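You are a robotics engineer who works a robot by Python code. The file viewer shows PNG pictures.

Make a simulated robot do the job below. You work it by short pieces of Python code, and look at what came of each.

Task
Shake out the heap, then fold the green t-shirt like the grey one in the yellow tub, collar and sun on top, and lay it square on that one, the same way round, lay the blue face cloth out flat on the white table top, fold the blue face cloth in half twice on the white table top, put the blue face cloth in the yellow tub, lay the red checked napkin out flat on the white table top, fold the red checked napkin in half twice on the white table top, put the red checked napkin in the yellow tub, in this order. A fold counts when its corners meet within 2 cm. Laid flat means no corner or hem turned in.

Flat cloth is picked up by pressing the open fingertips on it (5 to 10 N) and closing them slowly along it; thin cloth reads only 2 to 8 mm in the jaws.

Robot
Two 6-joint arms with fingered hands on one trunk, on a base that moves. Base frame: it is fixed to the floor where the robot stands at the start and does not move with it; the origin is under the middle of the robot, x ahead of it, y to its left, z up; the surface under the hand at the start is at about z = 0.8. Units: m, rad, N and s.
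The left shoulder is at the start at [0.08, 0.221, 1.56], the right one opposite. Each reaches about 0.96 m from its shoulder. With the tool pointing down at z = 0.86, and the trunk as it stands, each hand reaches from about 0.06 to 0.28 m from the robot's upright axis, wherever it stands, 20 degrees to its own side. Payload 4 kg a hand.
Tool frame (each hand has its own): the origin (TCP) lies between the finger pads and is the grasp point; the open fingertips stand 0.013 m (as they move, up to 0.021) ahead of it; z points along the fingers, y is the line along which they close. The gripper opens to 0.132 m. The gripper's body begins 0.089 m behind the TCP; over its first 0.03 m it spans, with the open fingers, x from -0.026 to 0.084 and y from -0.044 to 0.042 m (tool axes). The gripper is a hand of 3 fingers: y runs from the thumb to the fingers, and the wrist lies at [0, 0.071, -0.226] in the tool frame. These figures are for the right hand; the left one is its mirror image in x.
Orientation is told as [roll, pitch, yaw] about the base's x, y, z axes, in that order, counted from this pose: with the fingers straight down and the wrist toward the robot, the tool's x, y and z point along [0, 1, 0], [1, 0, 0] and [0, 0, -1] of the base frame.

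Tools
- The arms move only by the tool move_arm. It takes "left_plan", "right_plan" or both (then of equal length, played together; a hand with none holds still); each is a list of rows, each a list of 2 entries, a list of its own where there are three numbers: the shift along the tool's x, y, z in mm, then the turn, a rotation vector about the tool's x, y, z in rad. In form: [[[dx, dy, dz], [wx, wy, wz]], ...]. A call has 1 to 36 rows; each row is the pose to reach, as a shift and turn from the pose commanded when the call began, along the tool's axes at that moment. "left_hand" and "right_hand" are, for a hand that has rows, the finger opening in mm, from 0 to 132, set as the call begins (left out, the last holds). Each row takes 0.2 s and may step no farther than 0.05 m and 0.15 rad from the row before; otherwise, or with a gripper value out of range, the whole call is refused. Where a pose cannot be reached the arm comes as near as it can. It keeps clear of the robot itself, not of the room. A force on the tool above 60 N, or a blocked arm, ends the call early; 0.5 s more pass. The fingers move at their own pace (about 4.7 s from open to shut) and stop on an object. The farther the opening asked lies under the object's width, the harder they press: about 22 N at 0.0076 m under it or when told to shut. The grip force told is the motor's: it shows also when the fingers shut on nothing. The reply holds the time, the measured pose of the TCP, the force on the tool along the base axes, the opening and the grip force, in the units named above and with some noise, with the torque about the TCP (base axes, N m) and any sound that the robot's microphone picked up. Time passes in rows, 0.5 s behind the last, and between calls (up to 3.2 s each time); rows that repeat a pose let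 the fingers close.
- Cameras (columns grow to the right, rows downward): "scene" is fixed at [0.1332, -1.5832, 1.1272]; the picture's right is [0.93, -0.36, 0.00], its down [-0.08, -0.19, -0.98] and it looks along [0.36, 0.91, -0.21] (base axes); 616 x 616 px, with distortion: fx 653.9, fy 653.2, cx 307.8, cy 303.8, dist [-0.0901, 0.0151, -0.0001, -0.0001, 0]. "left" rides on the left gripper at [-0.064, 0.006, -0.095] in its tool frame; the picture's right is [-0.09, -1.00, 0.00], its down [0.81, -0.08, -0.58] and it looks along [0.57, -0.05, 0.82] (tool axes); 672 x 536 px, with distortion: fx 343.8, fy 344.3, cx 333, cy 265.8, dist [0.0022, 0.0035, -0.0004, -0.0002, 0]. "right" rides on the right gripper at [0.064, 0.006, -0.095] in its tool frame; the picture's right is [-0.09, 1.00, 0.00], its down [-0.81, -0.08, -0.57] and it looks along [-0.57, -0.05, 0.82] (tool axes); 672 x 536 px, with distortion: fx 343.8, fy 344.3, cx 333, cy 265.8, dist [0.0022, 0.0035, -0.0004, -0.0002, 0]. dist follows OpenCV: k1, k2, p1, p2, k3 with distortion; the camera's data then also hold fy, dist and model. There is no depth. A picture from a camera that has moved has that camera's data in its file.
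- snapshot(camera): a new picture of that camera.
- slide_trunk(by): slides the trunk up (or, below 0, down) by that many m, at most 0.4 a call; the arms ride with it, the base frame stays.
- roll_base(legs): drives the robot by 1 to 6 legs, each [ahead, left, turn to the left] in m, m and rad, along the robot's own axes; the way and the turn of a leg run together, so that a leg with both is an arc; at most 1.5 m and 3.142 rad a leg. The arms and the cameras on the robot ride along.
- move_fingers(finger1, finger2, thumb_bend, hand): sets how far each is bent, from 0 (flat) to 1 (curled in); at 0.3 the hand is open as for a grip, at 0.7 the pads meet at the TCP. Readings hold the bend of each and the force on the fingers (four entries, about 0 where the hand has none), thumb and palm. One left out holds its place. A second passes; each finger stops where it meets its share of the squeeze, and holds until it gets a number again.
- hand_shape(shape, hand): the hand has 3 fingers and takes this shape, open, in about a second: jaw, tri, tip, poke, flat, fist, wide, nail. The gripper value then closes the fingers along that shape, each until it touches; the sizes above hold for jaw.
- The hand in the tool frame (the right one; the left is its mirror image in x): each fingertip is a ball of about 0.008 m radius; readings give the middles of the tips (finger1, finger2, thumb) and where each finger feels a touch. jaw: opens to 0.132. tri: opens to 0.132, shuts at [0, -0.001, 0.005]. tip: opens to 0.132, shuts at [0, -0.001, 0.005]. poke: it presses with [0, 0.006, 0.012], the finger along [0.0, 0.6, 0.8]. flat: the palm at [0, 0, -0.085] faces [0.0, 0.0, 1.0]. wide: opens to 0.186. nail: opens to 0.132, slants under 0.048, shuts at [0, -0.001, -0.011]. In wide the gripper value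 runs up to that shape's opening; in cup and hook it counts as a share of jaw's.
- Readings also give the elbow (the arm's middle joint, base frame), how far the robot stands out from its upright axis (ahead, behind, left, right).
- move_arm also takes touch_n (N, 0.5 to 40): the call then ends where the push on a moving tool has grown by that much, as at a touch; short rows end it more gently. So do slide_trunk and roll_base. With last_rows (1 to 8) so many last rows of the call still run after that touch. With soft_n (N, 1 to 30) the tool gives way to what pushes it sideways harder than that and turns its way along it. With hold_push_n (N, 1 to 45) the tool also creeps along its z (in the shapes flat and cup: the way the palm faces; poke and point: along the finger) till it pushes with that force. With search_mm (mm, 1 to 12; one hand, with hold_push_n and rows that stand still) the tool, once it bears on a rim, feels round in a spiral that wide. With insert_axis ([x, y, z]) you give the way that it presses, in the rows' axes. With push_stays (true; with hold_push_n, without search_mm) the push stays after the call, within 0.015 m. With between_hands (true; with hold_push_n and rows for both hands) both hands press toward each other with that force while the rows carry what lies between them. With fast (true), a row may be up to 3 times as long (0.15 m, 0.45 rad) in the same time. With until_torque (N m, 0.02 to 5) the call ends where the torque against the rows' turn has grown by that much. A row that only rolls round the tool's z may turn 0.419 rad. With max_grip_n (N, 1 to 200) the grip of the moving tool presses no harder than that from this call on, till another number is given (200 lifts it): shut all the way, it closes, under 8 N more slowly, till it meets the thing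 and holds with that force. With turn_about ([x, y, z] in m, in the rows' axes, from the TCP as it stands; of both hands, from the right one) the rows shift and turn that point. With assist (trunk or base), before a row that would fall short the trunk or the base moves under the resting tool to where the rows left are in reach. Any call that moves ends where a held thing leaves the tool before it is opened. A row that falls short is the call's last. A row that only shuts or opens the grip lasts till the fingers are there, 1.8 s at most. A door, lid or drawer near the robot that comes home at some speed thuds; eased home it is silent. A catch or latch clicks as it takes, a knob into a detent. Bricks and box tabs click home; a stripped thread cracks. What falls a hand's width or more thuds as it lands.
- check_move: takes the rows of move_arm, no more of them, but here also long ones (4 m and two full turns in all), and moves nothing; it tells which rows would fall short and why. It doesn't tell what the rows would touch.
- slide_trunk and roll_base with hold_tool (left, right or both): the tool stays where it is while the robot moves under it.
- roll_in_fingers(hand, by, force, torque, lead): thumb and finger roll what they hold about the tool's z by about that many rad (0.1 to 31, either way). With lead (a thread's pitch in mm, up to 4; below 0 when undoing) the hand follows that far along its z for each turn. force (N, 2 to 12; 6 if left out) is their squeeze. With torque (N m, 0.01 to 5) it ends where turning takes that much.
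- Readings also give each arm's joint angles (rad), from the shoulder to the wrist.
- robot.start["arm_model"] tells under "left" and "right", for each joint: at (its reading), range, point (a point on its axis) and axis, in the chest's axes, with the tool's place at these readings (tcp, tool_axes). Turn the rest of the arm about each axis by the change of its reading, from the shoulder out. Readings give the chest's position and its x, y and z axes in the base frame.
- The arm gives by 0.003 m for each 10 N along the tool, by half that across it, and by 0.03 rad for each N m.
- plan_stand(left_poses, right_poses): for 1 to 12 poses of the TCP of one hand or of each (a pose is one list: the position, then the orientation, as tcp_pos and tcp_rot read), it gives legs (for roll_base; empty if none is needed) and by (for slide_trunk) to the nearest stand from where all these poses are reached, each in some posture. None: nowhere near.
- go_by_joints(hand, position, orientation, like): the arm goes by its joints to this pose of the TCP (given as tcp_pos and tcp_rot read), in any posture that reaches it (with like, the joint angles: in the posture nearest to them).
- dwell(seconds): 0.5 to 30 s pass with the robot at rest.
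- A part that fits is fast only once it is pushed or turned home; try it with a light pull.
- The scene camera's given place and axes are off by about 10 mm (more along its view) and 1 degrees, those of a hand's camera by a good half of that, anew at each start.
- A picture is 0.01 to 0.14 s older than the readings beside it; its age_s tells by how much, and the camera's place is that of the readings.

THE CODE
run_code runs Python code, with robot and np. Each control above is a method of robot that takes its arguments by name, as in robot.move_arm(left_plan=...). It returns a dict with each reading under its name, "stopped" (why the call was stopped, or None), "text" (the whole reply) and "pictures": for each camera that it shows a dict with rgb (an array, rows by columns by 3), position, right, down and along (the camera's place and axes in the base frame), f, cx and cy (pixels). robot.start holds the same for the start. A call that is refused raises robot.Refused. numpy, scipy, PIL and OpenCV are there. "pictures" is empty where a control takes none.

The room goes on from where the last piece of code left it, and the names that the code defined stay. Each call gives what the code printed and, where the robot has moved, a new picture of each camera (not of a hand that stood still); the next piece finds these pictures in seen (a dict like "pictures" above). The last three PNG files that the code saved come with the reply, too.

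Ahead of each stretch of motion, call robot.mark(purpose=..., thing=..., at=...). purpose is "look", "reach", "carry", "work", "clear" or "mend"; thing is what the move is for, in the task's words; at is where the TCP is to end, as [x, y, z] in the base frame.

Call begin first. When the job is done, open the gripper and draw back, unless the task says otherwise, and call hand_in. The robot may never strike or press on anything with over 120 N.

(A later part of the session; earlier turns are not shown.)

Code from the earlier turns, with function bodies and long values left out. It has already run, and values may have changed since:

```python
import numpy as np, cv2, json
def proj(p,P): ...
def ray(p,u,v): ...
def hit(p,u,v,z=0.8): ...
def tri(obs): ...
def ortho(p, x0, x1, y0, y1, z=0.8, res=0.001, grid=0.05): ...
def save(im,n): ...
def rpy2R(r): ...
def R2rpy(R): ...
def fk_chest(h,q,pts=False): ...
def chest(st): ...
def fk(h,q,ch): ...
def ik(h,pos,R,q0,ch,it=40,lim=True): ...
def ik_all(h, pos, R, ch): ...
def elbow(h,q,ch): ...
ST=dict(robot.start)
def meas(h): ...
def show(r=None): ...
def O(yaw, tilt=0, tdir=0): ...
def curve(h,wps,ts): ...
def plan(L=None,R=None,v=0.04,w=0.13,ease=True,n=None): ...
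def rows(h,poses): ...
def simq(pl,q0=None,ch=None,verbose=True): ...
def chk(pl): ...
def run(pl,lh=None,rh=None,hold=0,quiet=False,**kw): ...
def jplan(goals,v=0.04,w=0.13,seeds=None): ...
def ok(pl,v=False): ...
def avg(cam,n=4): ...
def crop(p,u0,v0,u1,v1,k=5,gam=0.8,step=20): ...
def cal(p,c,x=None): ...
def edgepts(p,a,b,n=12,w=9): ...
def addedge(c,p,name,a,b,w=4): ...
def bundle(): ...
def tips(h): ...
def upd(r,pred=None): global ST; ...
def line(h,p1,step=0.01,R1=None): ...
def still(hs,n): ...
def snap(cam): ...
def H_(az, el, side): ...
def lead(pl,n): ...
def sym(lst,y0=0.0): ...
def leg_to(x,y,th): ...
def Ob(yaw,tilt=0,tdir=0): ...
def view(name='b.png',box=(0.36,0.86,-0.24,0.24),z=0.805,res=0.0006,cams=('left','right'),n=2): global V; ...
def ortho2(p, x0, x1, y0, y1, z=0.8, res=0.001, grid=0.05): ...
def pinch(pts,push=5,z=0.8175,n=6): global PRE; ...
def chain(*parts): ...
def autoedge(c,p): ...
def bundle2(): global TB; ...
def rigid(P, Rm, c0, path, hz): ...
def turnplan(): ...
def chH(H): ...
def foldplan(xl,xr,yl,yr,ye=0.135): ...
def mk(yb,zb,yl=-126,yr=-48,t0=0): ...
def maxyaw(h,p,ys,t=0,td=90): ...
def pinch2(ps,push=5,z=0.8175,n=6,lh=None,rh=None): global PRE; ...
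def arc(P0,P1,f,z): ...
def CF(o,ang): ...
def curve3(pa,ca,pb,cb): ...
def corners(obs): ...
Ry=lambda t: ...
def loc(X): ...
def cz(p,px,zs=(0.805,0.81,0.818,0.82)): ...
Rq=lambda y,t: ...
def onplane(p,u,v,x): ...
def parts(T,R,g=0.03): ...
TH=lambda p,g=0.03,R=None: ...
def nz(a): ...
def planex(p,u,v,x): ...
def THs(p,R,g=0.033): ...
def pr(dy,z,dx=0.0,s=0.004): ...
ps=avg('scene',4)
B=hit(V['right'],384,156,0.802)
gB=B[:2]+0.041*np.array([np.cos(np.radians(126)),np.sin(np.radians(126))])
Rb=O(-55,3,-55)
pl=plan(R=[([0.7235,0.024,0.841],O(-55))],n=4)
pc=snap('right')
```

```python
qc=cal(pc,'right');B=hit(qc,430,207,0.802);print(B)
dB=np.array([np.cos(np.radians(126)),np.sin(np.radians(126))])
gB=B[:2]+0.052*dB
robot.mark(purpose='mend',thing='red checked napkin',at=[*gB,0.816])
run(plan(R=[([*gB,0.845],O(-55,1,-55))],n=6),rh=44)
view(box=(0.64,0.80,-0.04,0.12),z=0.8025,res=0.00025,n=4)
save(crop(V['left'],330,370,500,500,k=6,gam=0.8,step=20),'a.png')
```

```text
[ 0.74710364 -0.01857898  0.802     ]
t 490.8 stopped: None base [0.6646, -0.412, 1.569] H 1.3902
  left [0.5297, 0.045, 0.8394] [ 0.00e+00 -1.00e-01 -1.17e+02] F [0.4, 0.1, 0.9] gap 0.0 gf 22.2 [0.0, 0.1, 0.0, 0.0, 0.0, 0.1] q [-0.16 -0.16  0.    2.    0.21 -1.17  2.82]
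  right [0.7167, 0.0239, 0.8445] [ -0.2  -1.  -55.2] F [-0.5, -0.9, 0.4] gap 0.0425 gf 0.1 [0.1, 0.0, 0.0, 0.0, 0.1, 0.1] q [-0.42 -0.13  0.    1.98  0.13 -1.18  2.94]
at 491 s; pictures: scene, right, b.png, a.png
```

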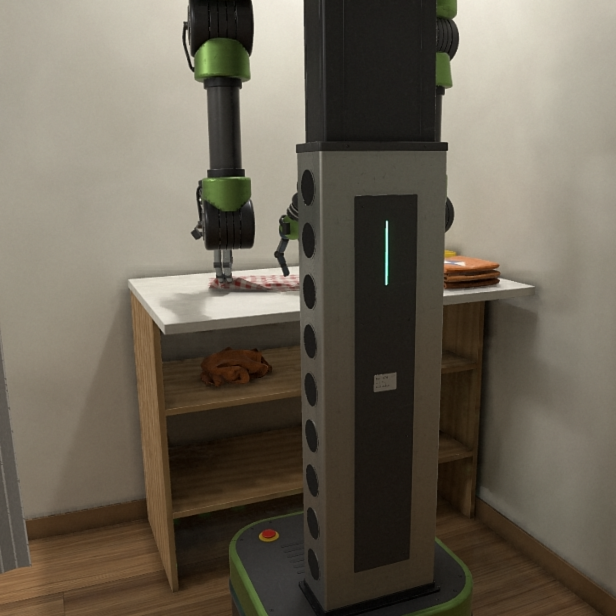

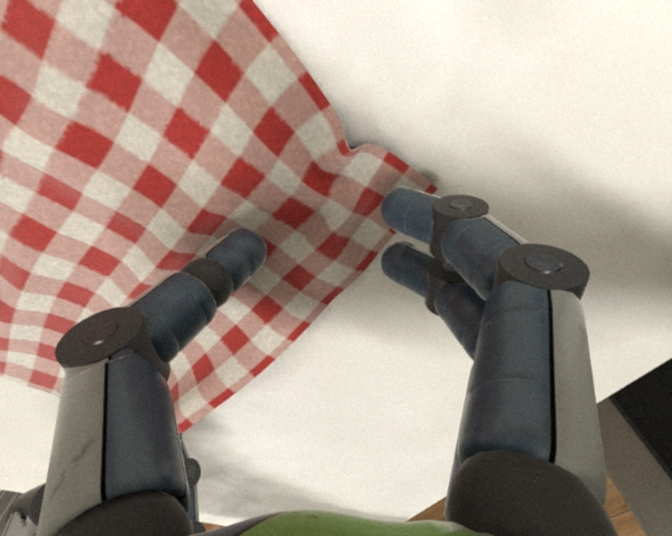

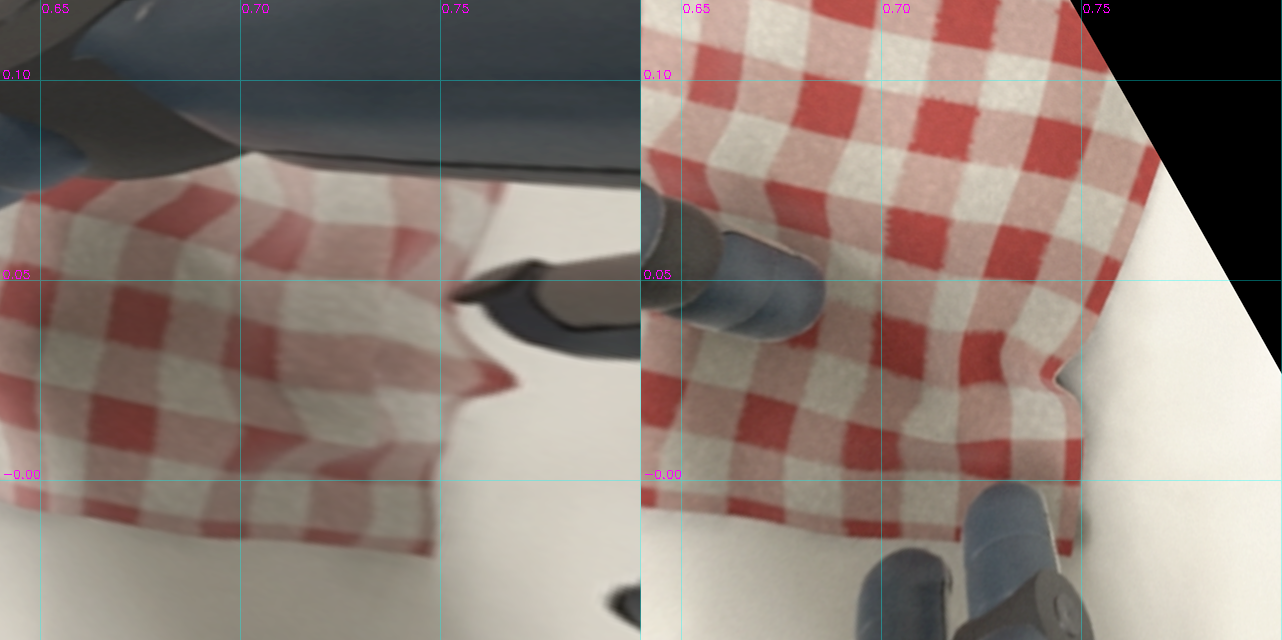

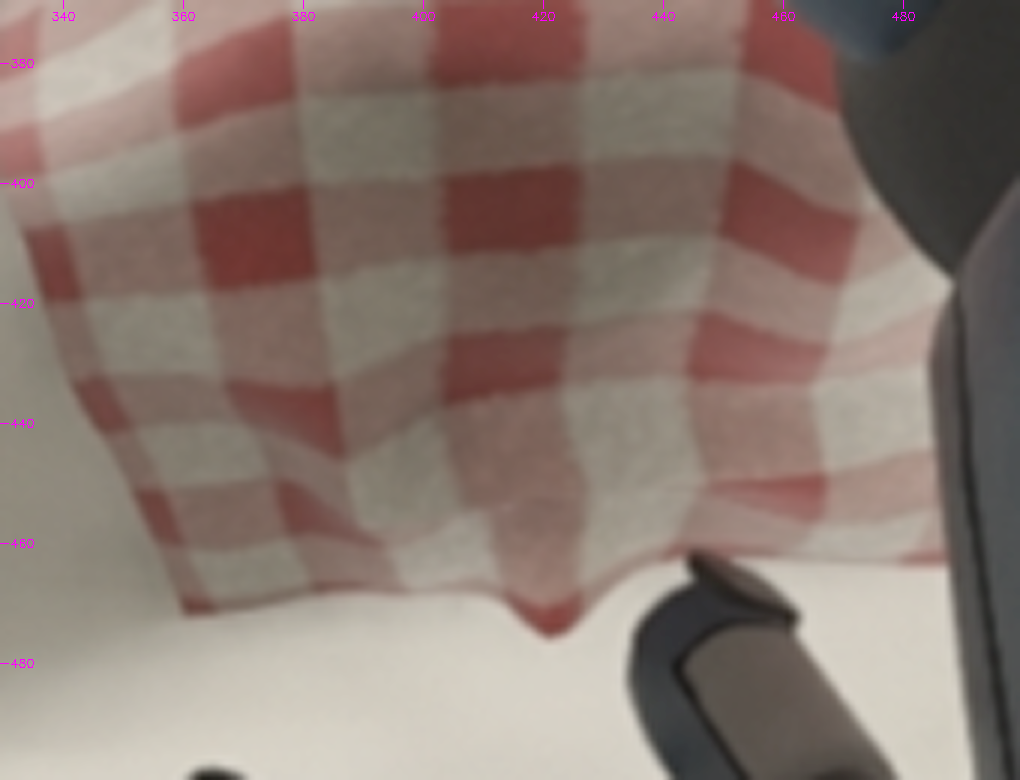

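```python
pinch2({'right':(gB,O(-55,1,-55))},push=7,z=0.8155,n=10)
print(ST['right_fingertips'],ST['right_bend'])
pc=snap('right')
save(np.hstack([crop(PRE['right'],220,120,440,320,k=3,gam=0.7,step=20),crop(pc,220,120,440,320,k=3,gam=0.7,step=20)]),'a.png')
```

```text
t 494.0 stopped: None base [0.6646, -0.412, 1.569] H 1.3902
  left [0.5297, 0.0448, 0.8395] [ 0.00e+00 -1.00e-01 -1.17e+02] F [0.5, 0.0, 0.9] gap 0.0 gf 22.2 [0.1, 0.1, 0.1, 0.0, 0.0, 0.0] q [-0.16 -0.16  0.    2.    0.21 -1.17  2.82]
  right [0.7164, 0.0236, 0.8149] [  0.   -1.  -54.7] F [-0.6, -0.8, 6.5] gap 0.0436 gf 0.2 [0.0, 0.0, 0.1, 0.0, 0.0, 0.0] q [-0.42 -0.14  0.    1.9   0.14 -1.1   2.92]
t 498.4 stopped: None base [0.6646, -0.412, 1.569] H 1.3902
  left [0.5299, 0.0449, 0.8395] [ 0.00e+00 -1.00e-01 -1.17e+02] F [1.0, 0.1, 0.6] gap 0.0 gf 21.9 [0.0, 0.0, 0.0, 0.0, 0.0, 0.0] q [-0.16 -0.16  0.    2.    0.21 -1.17  2.82]
  right [0.716, 0.0244, 0.8153] [  0.   -1.2 -54.7] F [-0.5, -1.3, 6.7] gap 0.0 gf 21.6 [0.0, 0.0, 0.0, 0.0, 0.0, 0.1] q [-0.42 -0.13  0.    1.9   0.14 -1.1   2.92]
[[0.0117, 0.0041, 0.0068], [-0.0121, 0.0022, 0.005], [0.0003, -0.0072, 0.0047]] [0.71, 0.72, 0.7]
at 498 s; pictures: scene, right, a.png
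```

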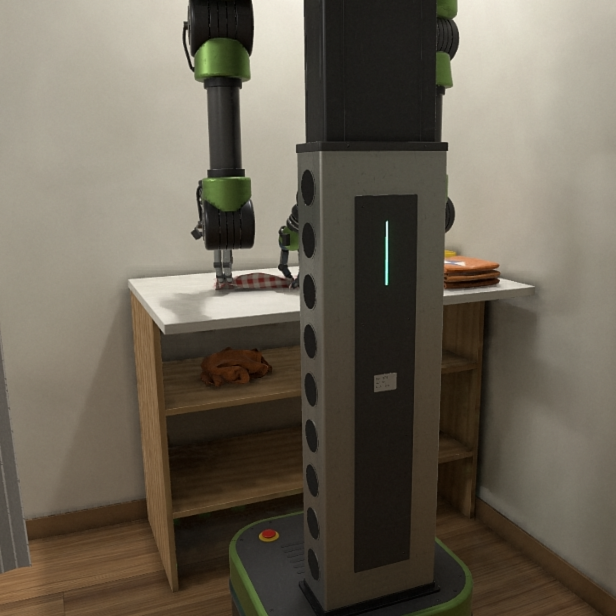

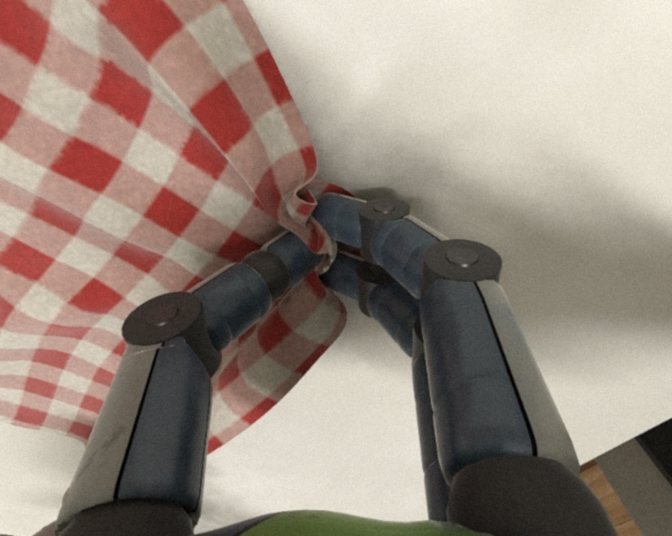

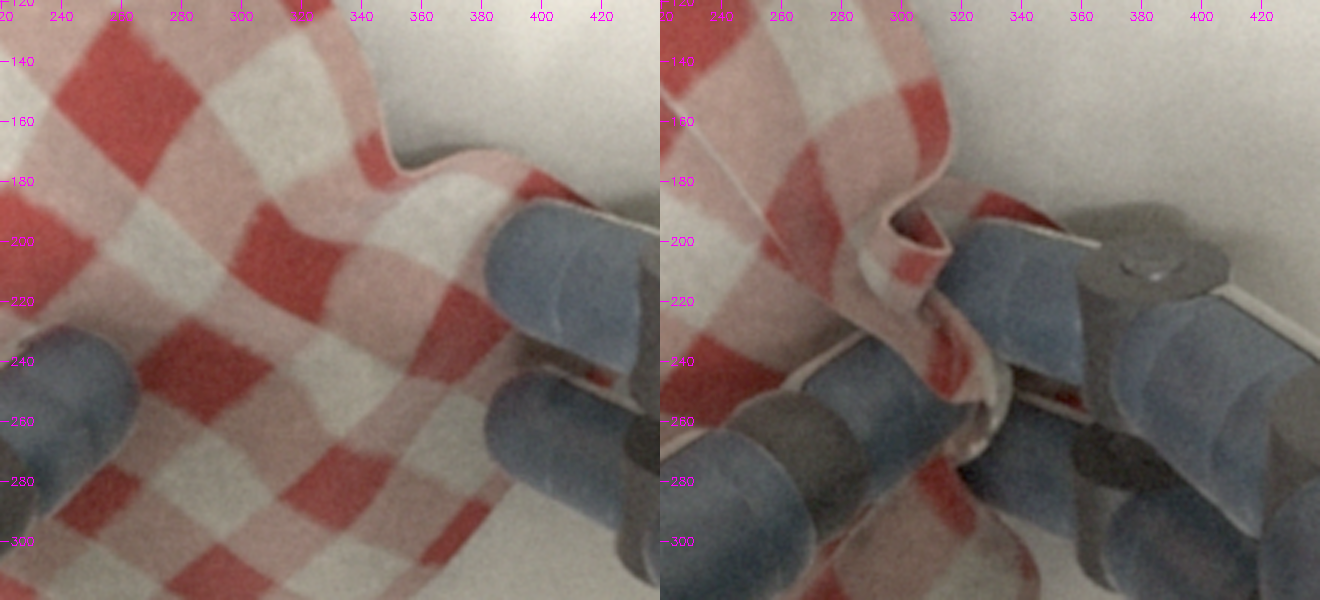

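```python
robot.mark(purpose='work',thing='red checked napkin',at=[0.753,0.13,0.875])
WL=[[0.532,0.052,0.852],[0.543,0.095,0.882],[0.561,0.172,0.883]]
WR=[[0.719,0.030,0.842],[0.732,0.066,0.872],[0.752,0.130,0.873]]
pl=plan(L=[(w,None) for w in WL],R=[(WR[0],O(-55)),(WR[1],O(-57)),(WR[2],O(-58))],v=0.017)
assert ok(pl,True)
run(pl)
view(box=(0.46,0.86,0.0,0.36),z=0.8025,res=0.0006,n=4)
ps=avg('scene',4)
save(crop(ps,190,225,310,305,k=10,gam=0.9,step=10),'a.png')
```

```text
left 12 rows err 0.0002 0.000 elbow z 1.01 jump 0.05 qmin [-0.18 -0.15  0.    1.69  0.19 -1.28  2.82] qmax [-0.16  0.21  0.    1.99  0.21 -1.17  2.86]
right 12 rows err 0.0002 0.000 elbow z 1.01 jump 0.03 qmin [-0.41 -0.12  0.    1.78  0.15 -1.25  2.82] qmax [-0.24  0.12  0.    1.97  0.22 -1.11  2.92]
t 501.3 stopped: None base [0.6646, -0.412, 1.569] H 1.3902
  left [0.562, 0.1722, 0.8831] [ 1.000e-01 -2.000e-01 -1.171e+02] F [3.3, -1.4, 0.0] gap 0.0 gf 22.9 [0.0, 0.1, 0.0, 0.1, 0.0, 0.1] q [-0.18  0.2   0.    1.72  0.19 -1.24  2.86]
  right [0.7521, 0.1297, 0.8701] [  0.1   0.  -58. ] F [-4.0, 0.1, 0.9] gap 0.0 gf 22.2 [0.0, 0.0, 0.0, 0.1, 0.0, 0.0] q [-0.24  0.1   0.    1.8   0.21 -1.24  2.82]
at 505 s; pictures: scene, right, left, b.png, a.png
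```

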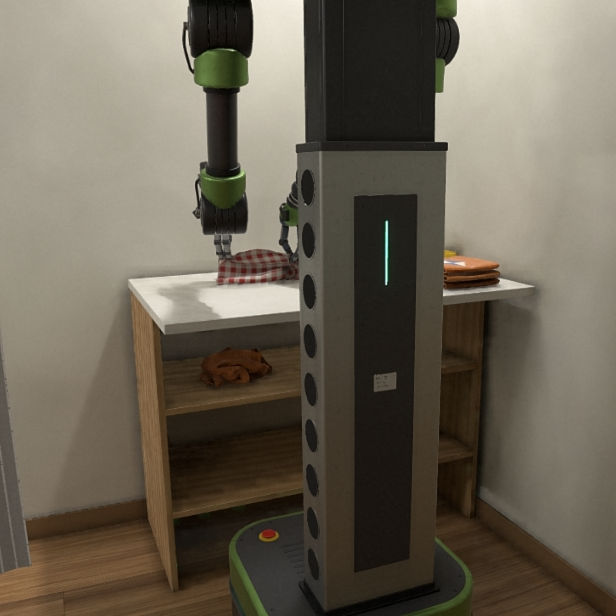

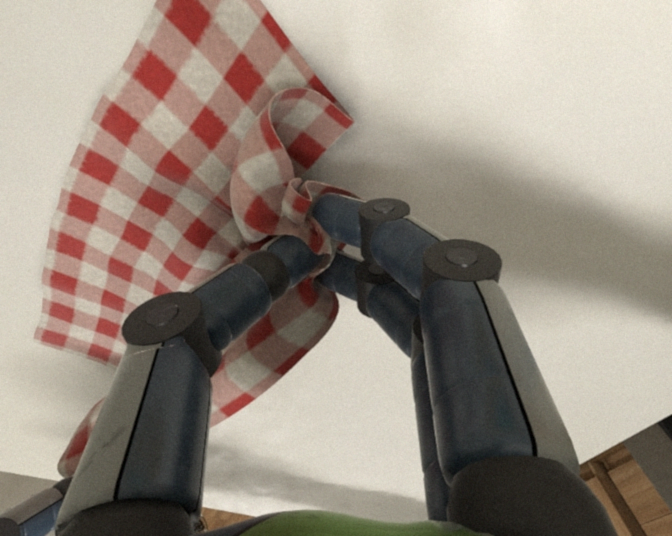

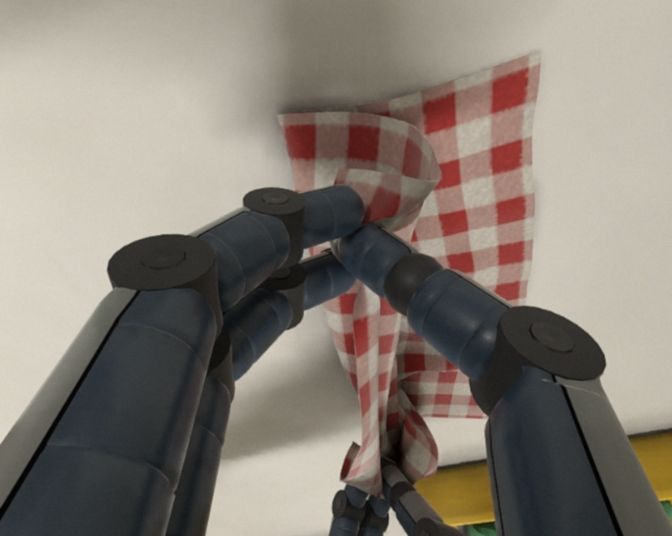

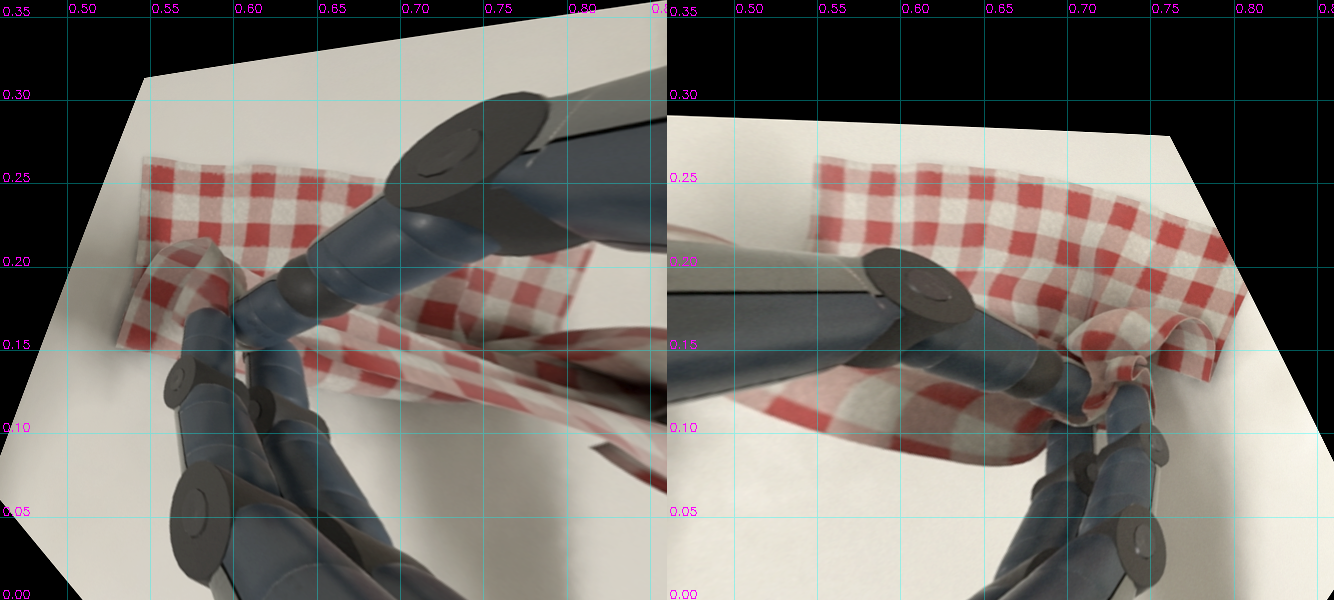

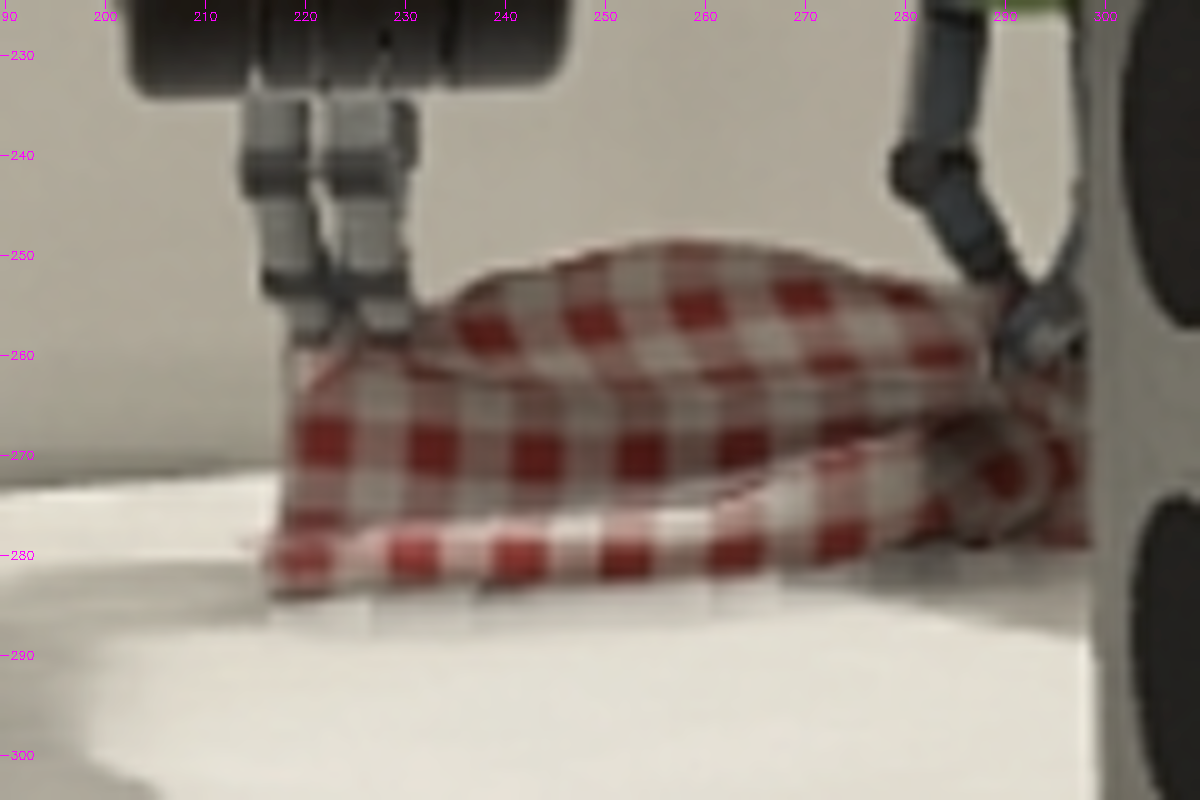

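```python
robot.mark(purpose='mend',thing='red checked napkin',at=[0.724,-0.008,0.835])
WL=[[0.553,0.095,0.880],[0.540,0.010,0.842]]
WR=[[0.736,0.060,0.868],[0.724,-0.010,0.836]]
pl=plan(L=[(w,None) for w in WL],R=[(WR[0],O(-56)),(WR[1],O(-54))],v=0.02)
assert ok(pl,True)
run(pl)
view(box=(0.46,0.86,-0.08,0.28),z=0.8025,res=0.0006,n=4)
ps=avg('scene',4)
save(crop(ps,190,235,310,305,k=10,gam=0.9,step=10),'a.png')
```

```text
left 11 rows err 0.0001 0.000 elbow z 1.01 jump 0.06 qmin [-0.21 -0.24  0.    1.72  0.18 -1.27  2.86] qmax [-0.18  0.19  0.    2.07  0.19 -1.16  2.88]
right 11 rows err 0.0001 0.000 elbow z 1.01 jump 0.04 qmin [-0.43 -0.23  0.    1.8   0.14 -1.24  2.83] qmax [-0.25  0.1   0.    2.04  0.21 -1.13  2.93]
t 508.6 stopped: None base [0.6646, -0.4119, 1.569] H 1.3902
  left [0.5397, 0.0099, 0.8416] [ 0.00e+00 -1.00e-01 -1.17e+02] F [0.5, -0.1, 0.5] gap 0.0 gf 22.3 [0.0, 0.0, 0.0, 0.0, 0.1, 0.0] q [-0.22 -0.25  0.    2.08  0.18 -1.15  2.88]
  right [0.7245, -0.0107, 0.8361] [  0.   -0.2 -54.4] F [-0.1, -0.5, 1.0] gap 0.0 gf 21.7 [0.1, 0.1, 0.1, 0.1, 0.1, 0.0] q [-0.44 -0.23  0.    2.05  0.13 -1.13  2.94]
at 509 s; pictures: scene, right, left, b.png, a.png
```

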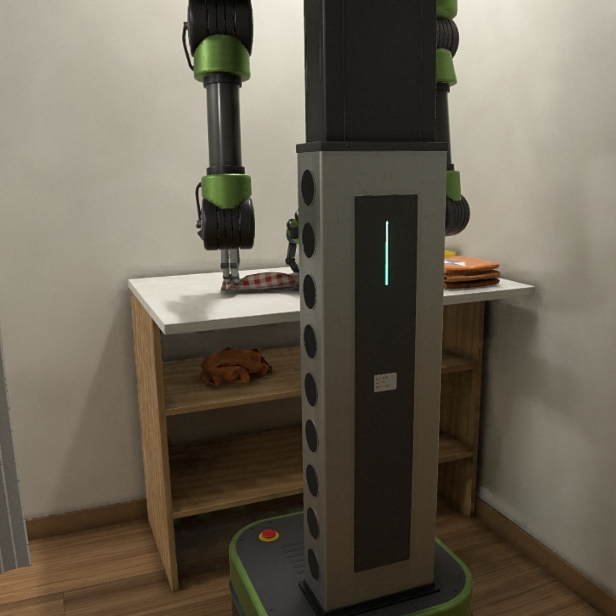

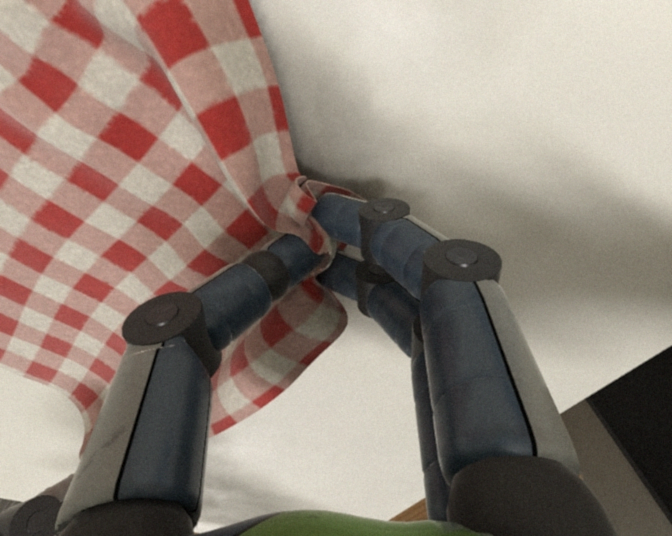

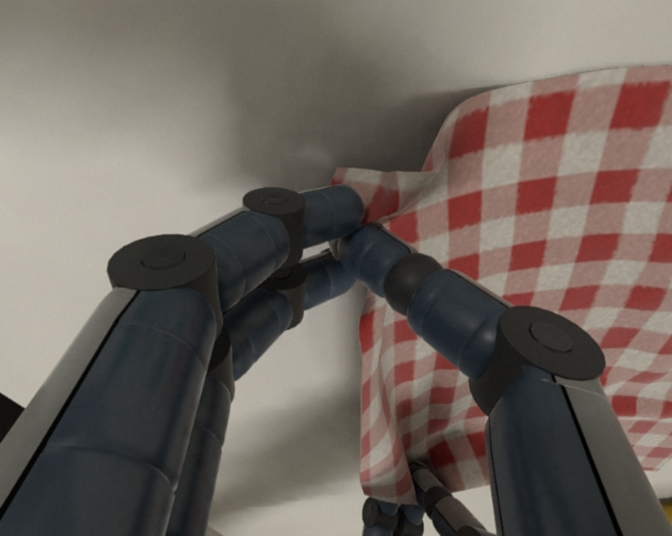

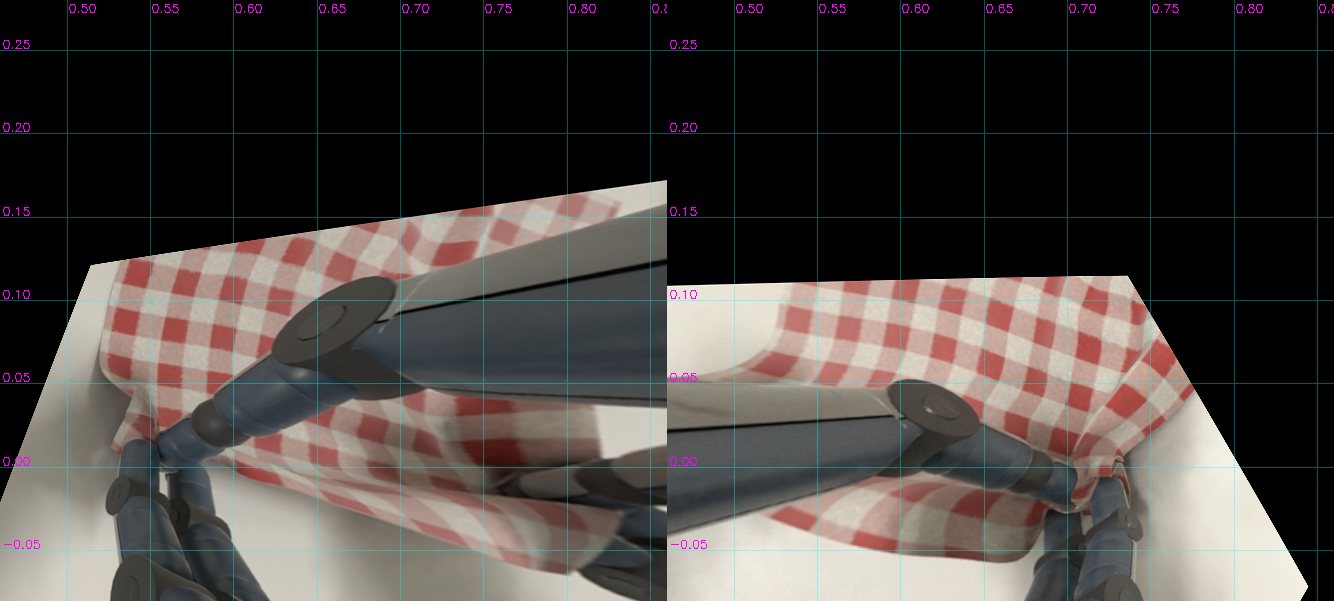

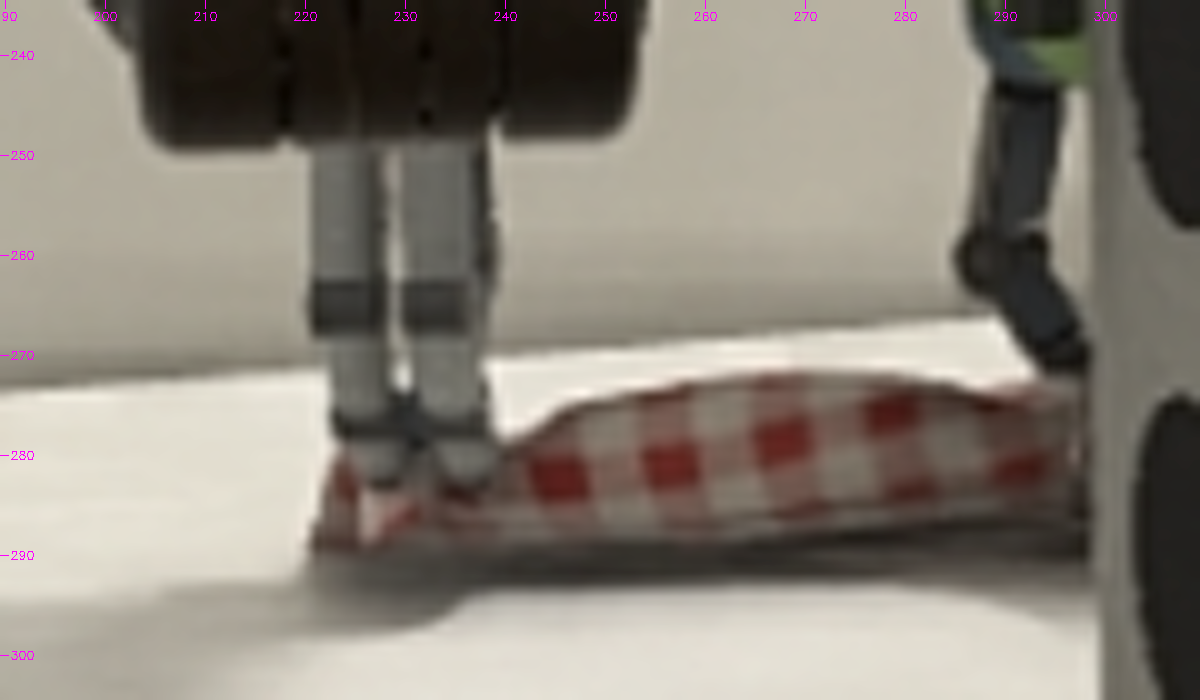

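```python
robot.mark(purpose='work',thing='red checked napkin',at=[0.752,0.085,0.852])
vv=np.array([np.cos(np.radians(74)),np.sin(np.radians(74)),0])
L0=np.array([0.540,0.010,0]);R0_=np.array([0.724,-0.010,0])
def W(P,dv,z): return P+dv*vv+[0,0,z]
pl=plan(L=[(W(L0,0.045,0.856),O(-119,5,254)),(W(L0,0.11,0.860),O(-121,14,254))],R=[(W(R0_,0.04,0.848),O(-55,5,254)),(W(R0_,0.095,0.851),O(-57,14,254))],v=0.016)
assert ok(pl,True)
run(pl)
view(box=(0.48,0.88,-0.04,0.30),z=0.8025,res=0.0006,n=4)
ps=avg('scene',4)
save(crop(ps,190,235,310,305,k=10,gam=0.9,step=10),'a.png')
```

```text
left 9 rows err 0.0002 0.000 elbow z 1.01 jump 0.07 qmin [-0.22 -0.22  0.    1.65  0.18 -1.44  2.87] qmax [-0.21  0.22  0.    2.05  0.19 -1.18  2.87]
right 9 rows err 0.0001 0.000 elbow z 1.01 jump 0.05 qmin [-0.42 -0.21  0.    1.73  0.15 -1.4   2.85] qmax [-0.2   0.12  0.    2.03  0.34 -1.15  2.92]
t 510.9 stopped: None base [0.6646, -0.412, 1.569] H 1.3901
  left [0.57, 0.1157, 0.8597] [   3.4  -13.3 -121.2] F [-0.3, -0.3, 0.5] gap 0.0 gf 21.9 [0.0, 0.0, 0.1, 0.1, 0.1, 0.1] q [-0.23  0.2   0.    1.68  0.18 -1.44  2.87]
  right [0.7494, 0.0815, 0.8515] [-10.7  -8.9 -55.9] F [-0.9, -0.7, 0.7] gap 0.0 gf 21.8 [0.1, 0.0, 0.0, 0.0, 0.0, 0.0] q [-0.21  0.1   0.    1.76  0.34 -1.4   2.85]
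at 511 s; pictures: scene, right, left, b.png, a.png
```

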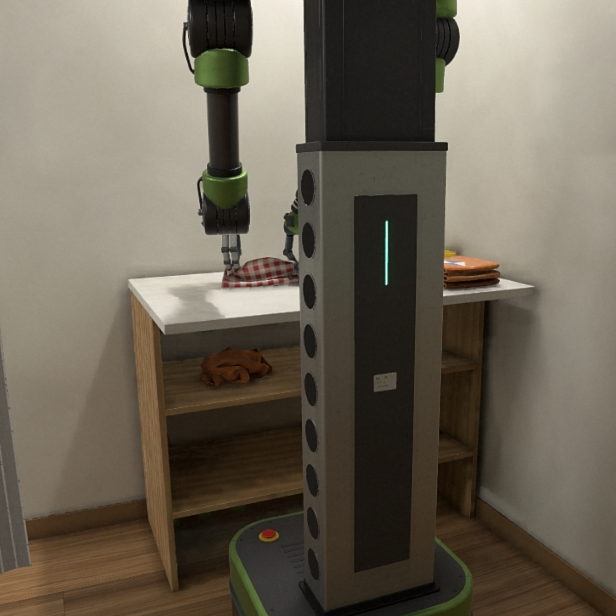

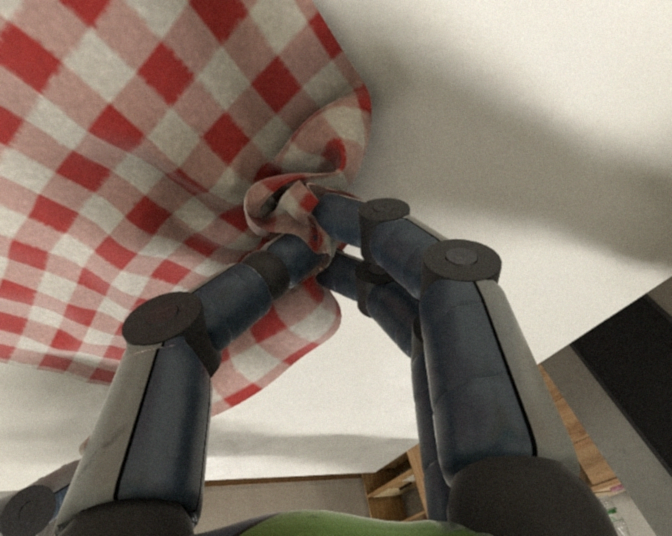

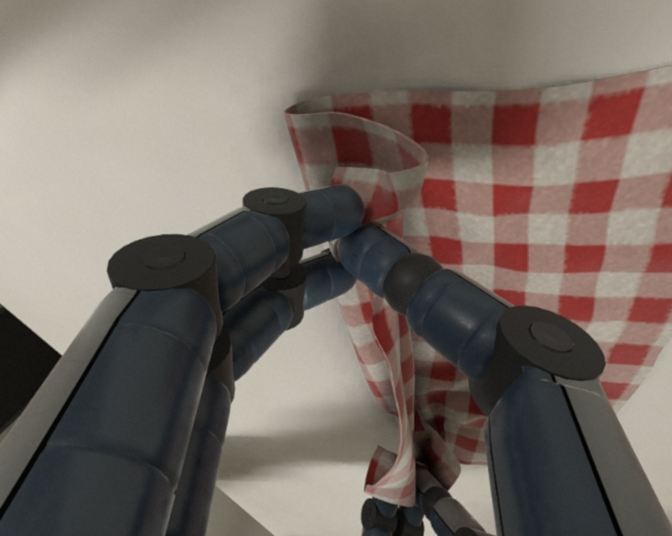

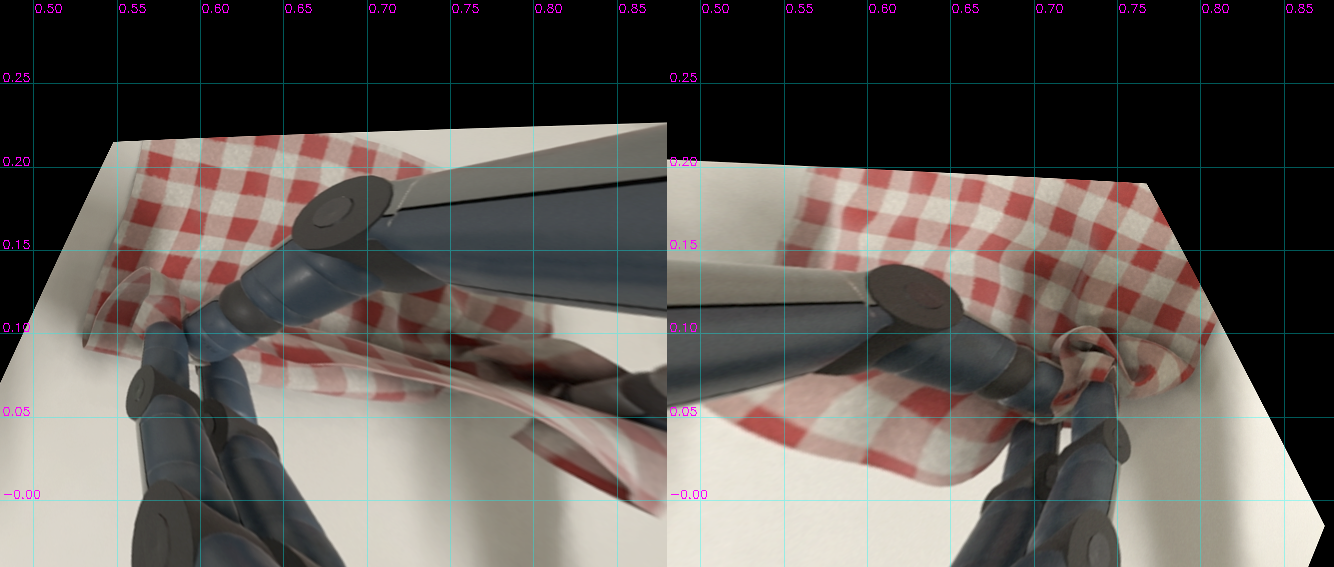

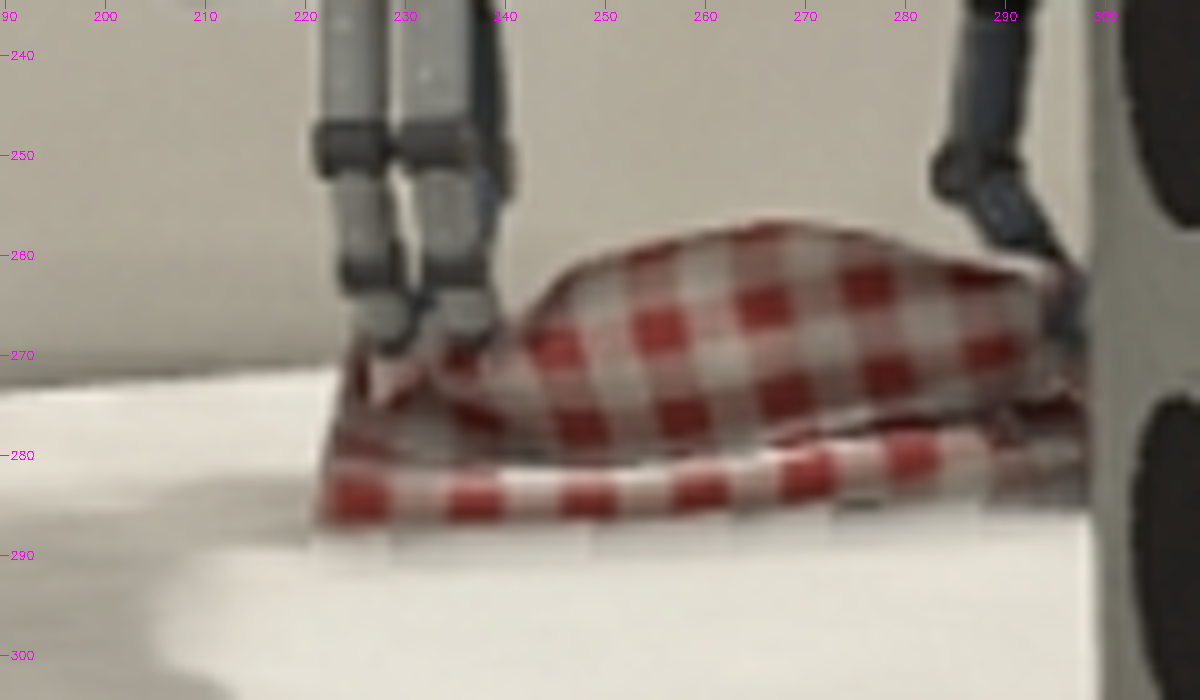

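```python
def UV(u,v,z,a=-20):
    c,s=np.cos(np.radians(a)),np.sin(np.radians(a));return np.array([c*u-s*v,s*u+c*v,z])
for t in (30,38):
  for yr in (-56,-62):
    pl=plan(L=[(UV(0.494,0.322,0.857),O(-132,t,250))],R=[(UV(0.677,0.290,0.853),O(yr,t,250))],v=0.012,w=0.07)
    print(t,yr,ok(pl,True))
print(parts(UV(0.677,0.29,0.853),O(-62,38,250),0))
```

```text
left 7 rows err 0.0001 0.000 elbow z 1.03 jump 0.08 qmin [-0.23  0.23  0.    1.27  0.19 -1.62  2.73] qmax [-0.22  0.45  0.    1.63  0.26 -1.45  2.86]
right 7 rows err 0.0001 0.000 elbow z 1.02 jump 0.03 qmin [-0.2   0.12  0.    1.66  0.35 -1.57  2.85] qmax [-0.17  0.15  0.    1.74  0.5  -1.41  2.93]
30 -56 True
left 7 rows err 0.0001 0.000 elbow z 1.03 jump 0.08 qmin [-0.23  0.23  0.    1.27  0.19 -1.62  2.73] qmax [-0.22  0.45  0.    1.63  0.26 -1.45  2.86]
right 7 rows err 0.0020 0.022 elbow z 1.02 jump 0.03 qmin [-0.2   0.12  0.    1.67  0.35 -1.56  2.86] qmax [-0.19  0.15  0.    1.74  0.43 -1.41  3.  ]
30 -62 True
left 9 rows err 0.0002 0.000 elbow z 1.03 jump 0.09 qmin [-0.23  0.23  0.    1.08  0.19 -1.66  2.74] qmax [-0.22  0.56  0.    1.63  0.24 -1.45  2.86]
right 9 rows err 0.0001 0.000 elbow z 1.02 jump 0.04 qmin [-0.2   0.12  0.    1.54  0.35 -1.63  2.85] qmax [-0.14  0.22  0.    1.73  0.57 -1.41  2.94]
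38 -56 True
left 9 rows err 0.0002 0.000 elbow z 1.03 jump 0.09 qmin [-0.23  0.23  0.    1.08  0.19 -1.66  2.74] qmax [-0.22  0.56  0.    1.63  0.24 -1.45  2.86]
right 9 rows err 0.0033 0.037 elbow z 1.02 jump 0.04 qmin [-0.2   0.12  0.    1.55  0.35 -1.63  2.86] qmax [-0.15  0.21  0.    1.73  0.5  -1.41  3.  ]
right hand would fall short: row 8, 9 (row 8: joint 6 at its end (1 is at the shoulder); short by 0.004 m and 0.035 rad; another posture of the arm reaches the last pose; with assist the robot looks for a place from which the rows are in reach)
left fingertips at the last pose, as now bent (base frame): [[0.562, 0.137, 0.852], [0.582, 0.123, 0.856], [0.578, 0.137, 0.85]]
right fingertips at the last pose, as now bent (base frame): [[0.747, 0.038, 0.845], [0.725, 0.033, 0.855], [0.731, 0.044, 0.847]]
left 9 rows err 0.0002 0.000 elbow z 1.03 jump 0.09 qmin [-0.23  0.23  0.    1.08  0.19 -1.66  2.74] qmax [-0.22  0.56  0.    1.63  0.24 -1.45  2.86]
right 9 rows err 0.0033 0.037 elbow z 1.02 jump 0.04 qmin [-0.2   0.12  0.    1.55  0.35 -1.63  2.86] qmax [-0.15  0.21  0.    1.73  0.5  -1.41  3.  ]
38 -62 False
{'thumb': array([0.73 , 0.045, 0.846]), 'f1': array([0.748, 0.036, 0.847]), 'f2': array([0.729, 0.028, 0.858]), 'tknuck': array([0.722, 0.102, 0.872]), 'cam': array([0.829, 0.121, 0.896]), 'wrist': array([0.82 , 0.118, 1.06 ])}
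at 511 s; pictures: scene
```

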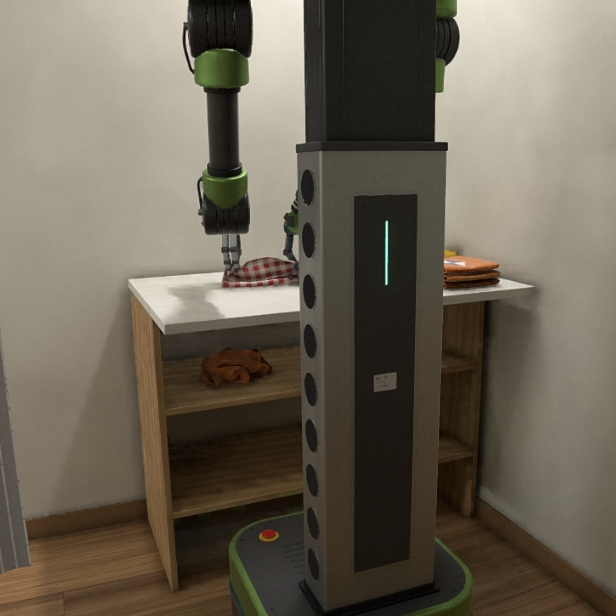

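```python
robot.mark(purpose='work',thing='red checked napkin',at=UV(0.677,0.290,0.853).tolist())
pl=plan(L=[(UV(0.494,0.322,0.857),O(-132,32,250))],R=[(UV(0.677,0.290,0.853),O(-57,32,250))],v=0.012,w=0.07)
assert ok(pl)
run(pl)
view(box=(0.48,0.88,-0.04,0.30),z=0.8025,res=0.0006,n=4)
ps=avg('scene',4)
save(crop(ps,190,235,310,305,k=10,gam=0.9,step=10),'a.png')
```

```text
t 513.1 stopped: None base [0.6646, -0.412, 1.569] H 1.3901
  left [0.5747, 0.1344, 0.8574] [  13.5  -29.4 -135.6] F [-0.6, -0.6, -0.1] gap 0.0 gf 21.2 [0.0, 0.0, 0.0, 0.0, 0.0, 0.0] q [-0.23  0.47  0.    1.25  0.26 -1.64  2.74]
  right [0.7354, 0.0413, 0.8529] [-26.5 -18.7 -52.5] F [-1.5, 0.4, 0.6] gap 0.0 gf 21.5 [0.1, 0.0, 0.1, 0.0, 0.0, 0.0] q [-0.17  0.16  0.    1.65  0.51 -1.59  2.95]
at 513 s; pictures: scene, right, left, b.png, a.png
```

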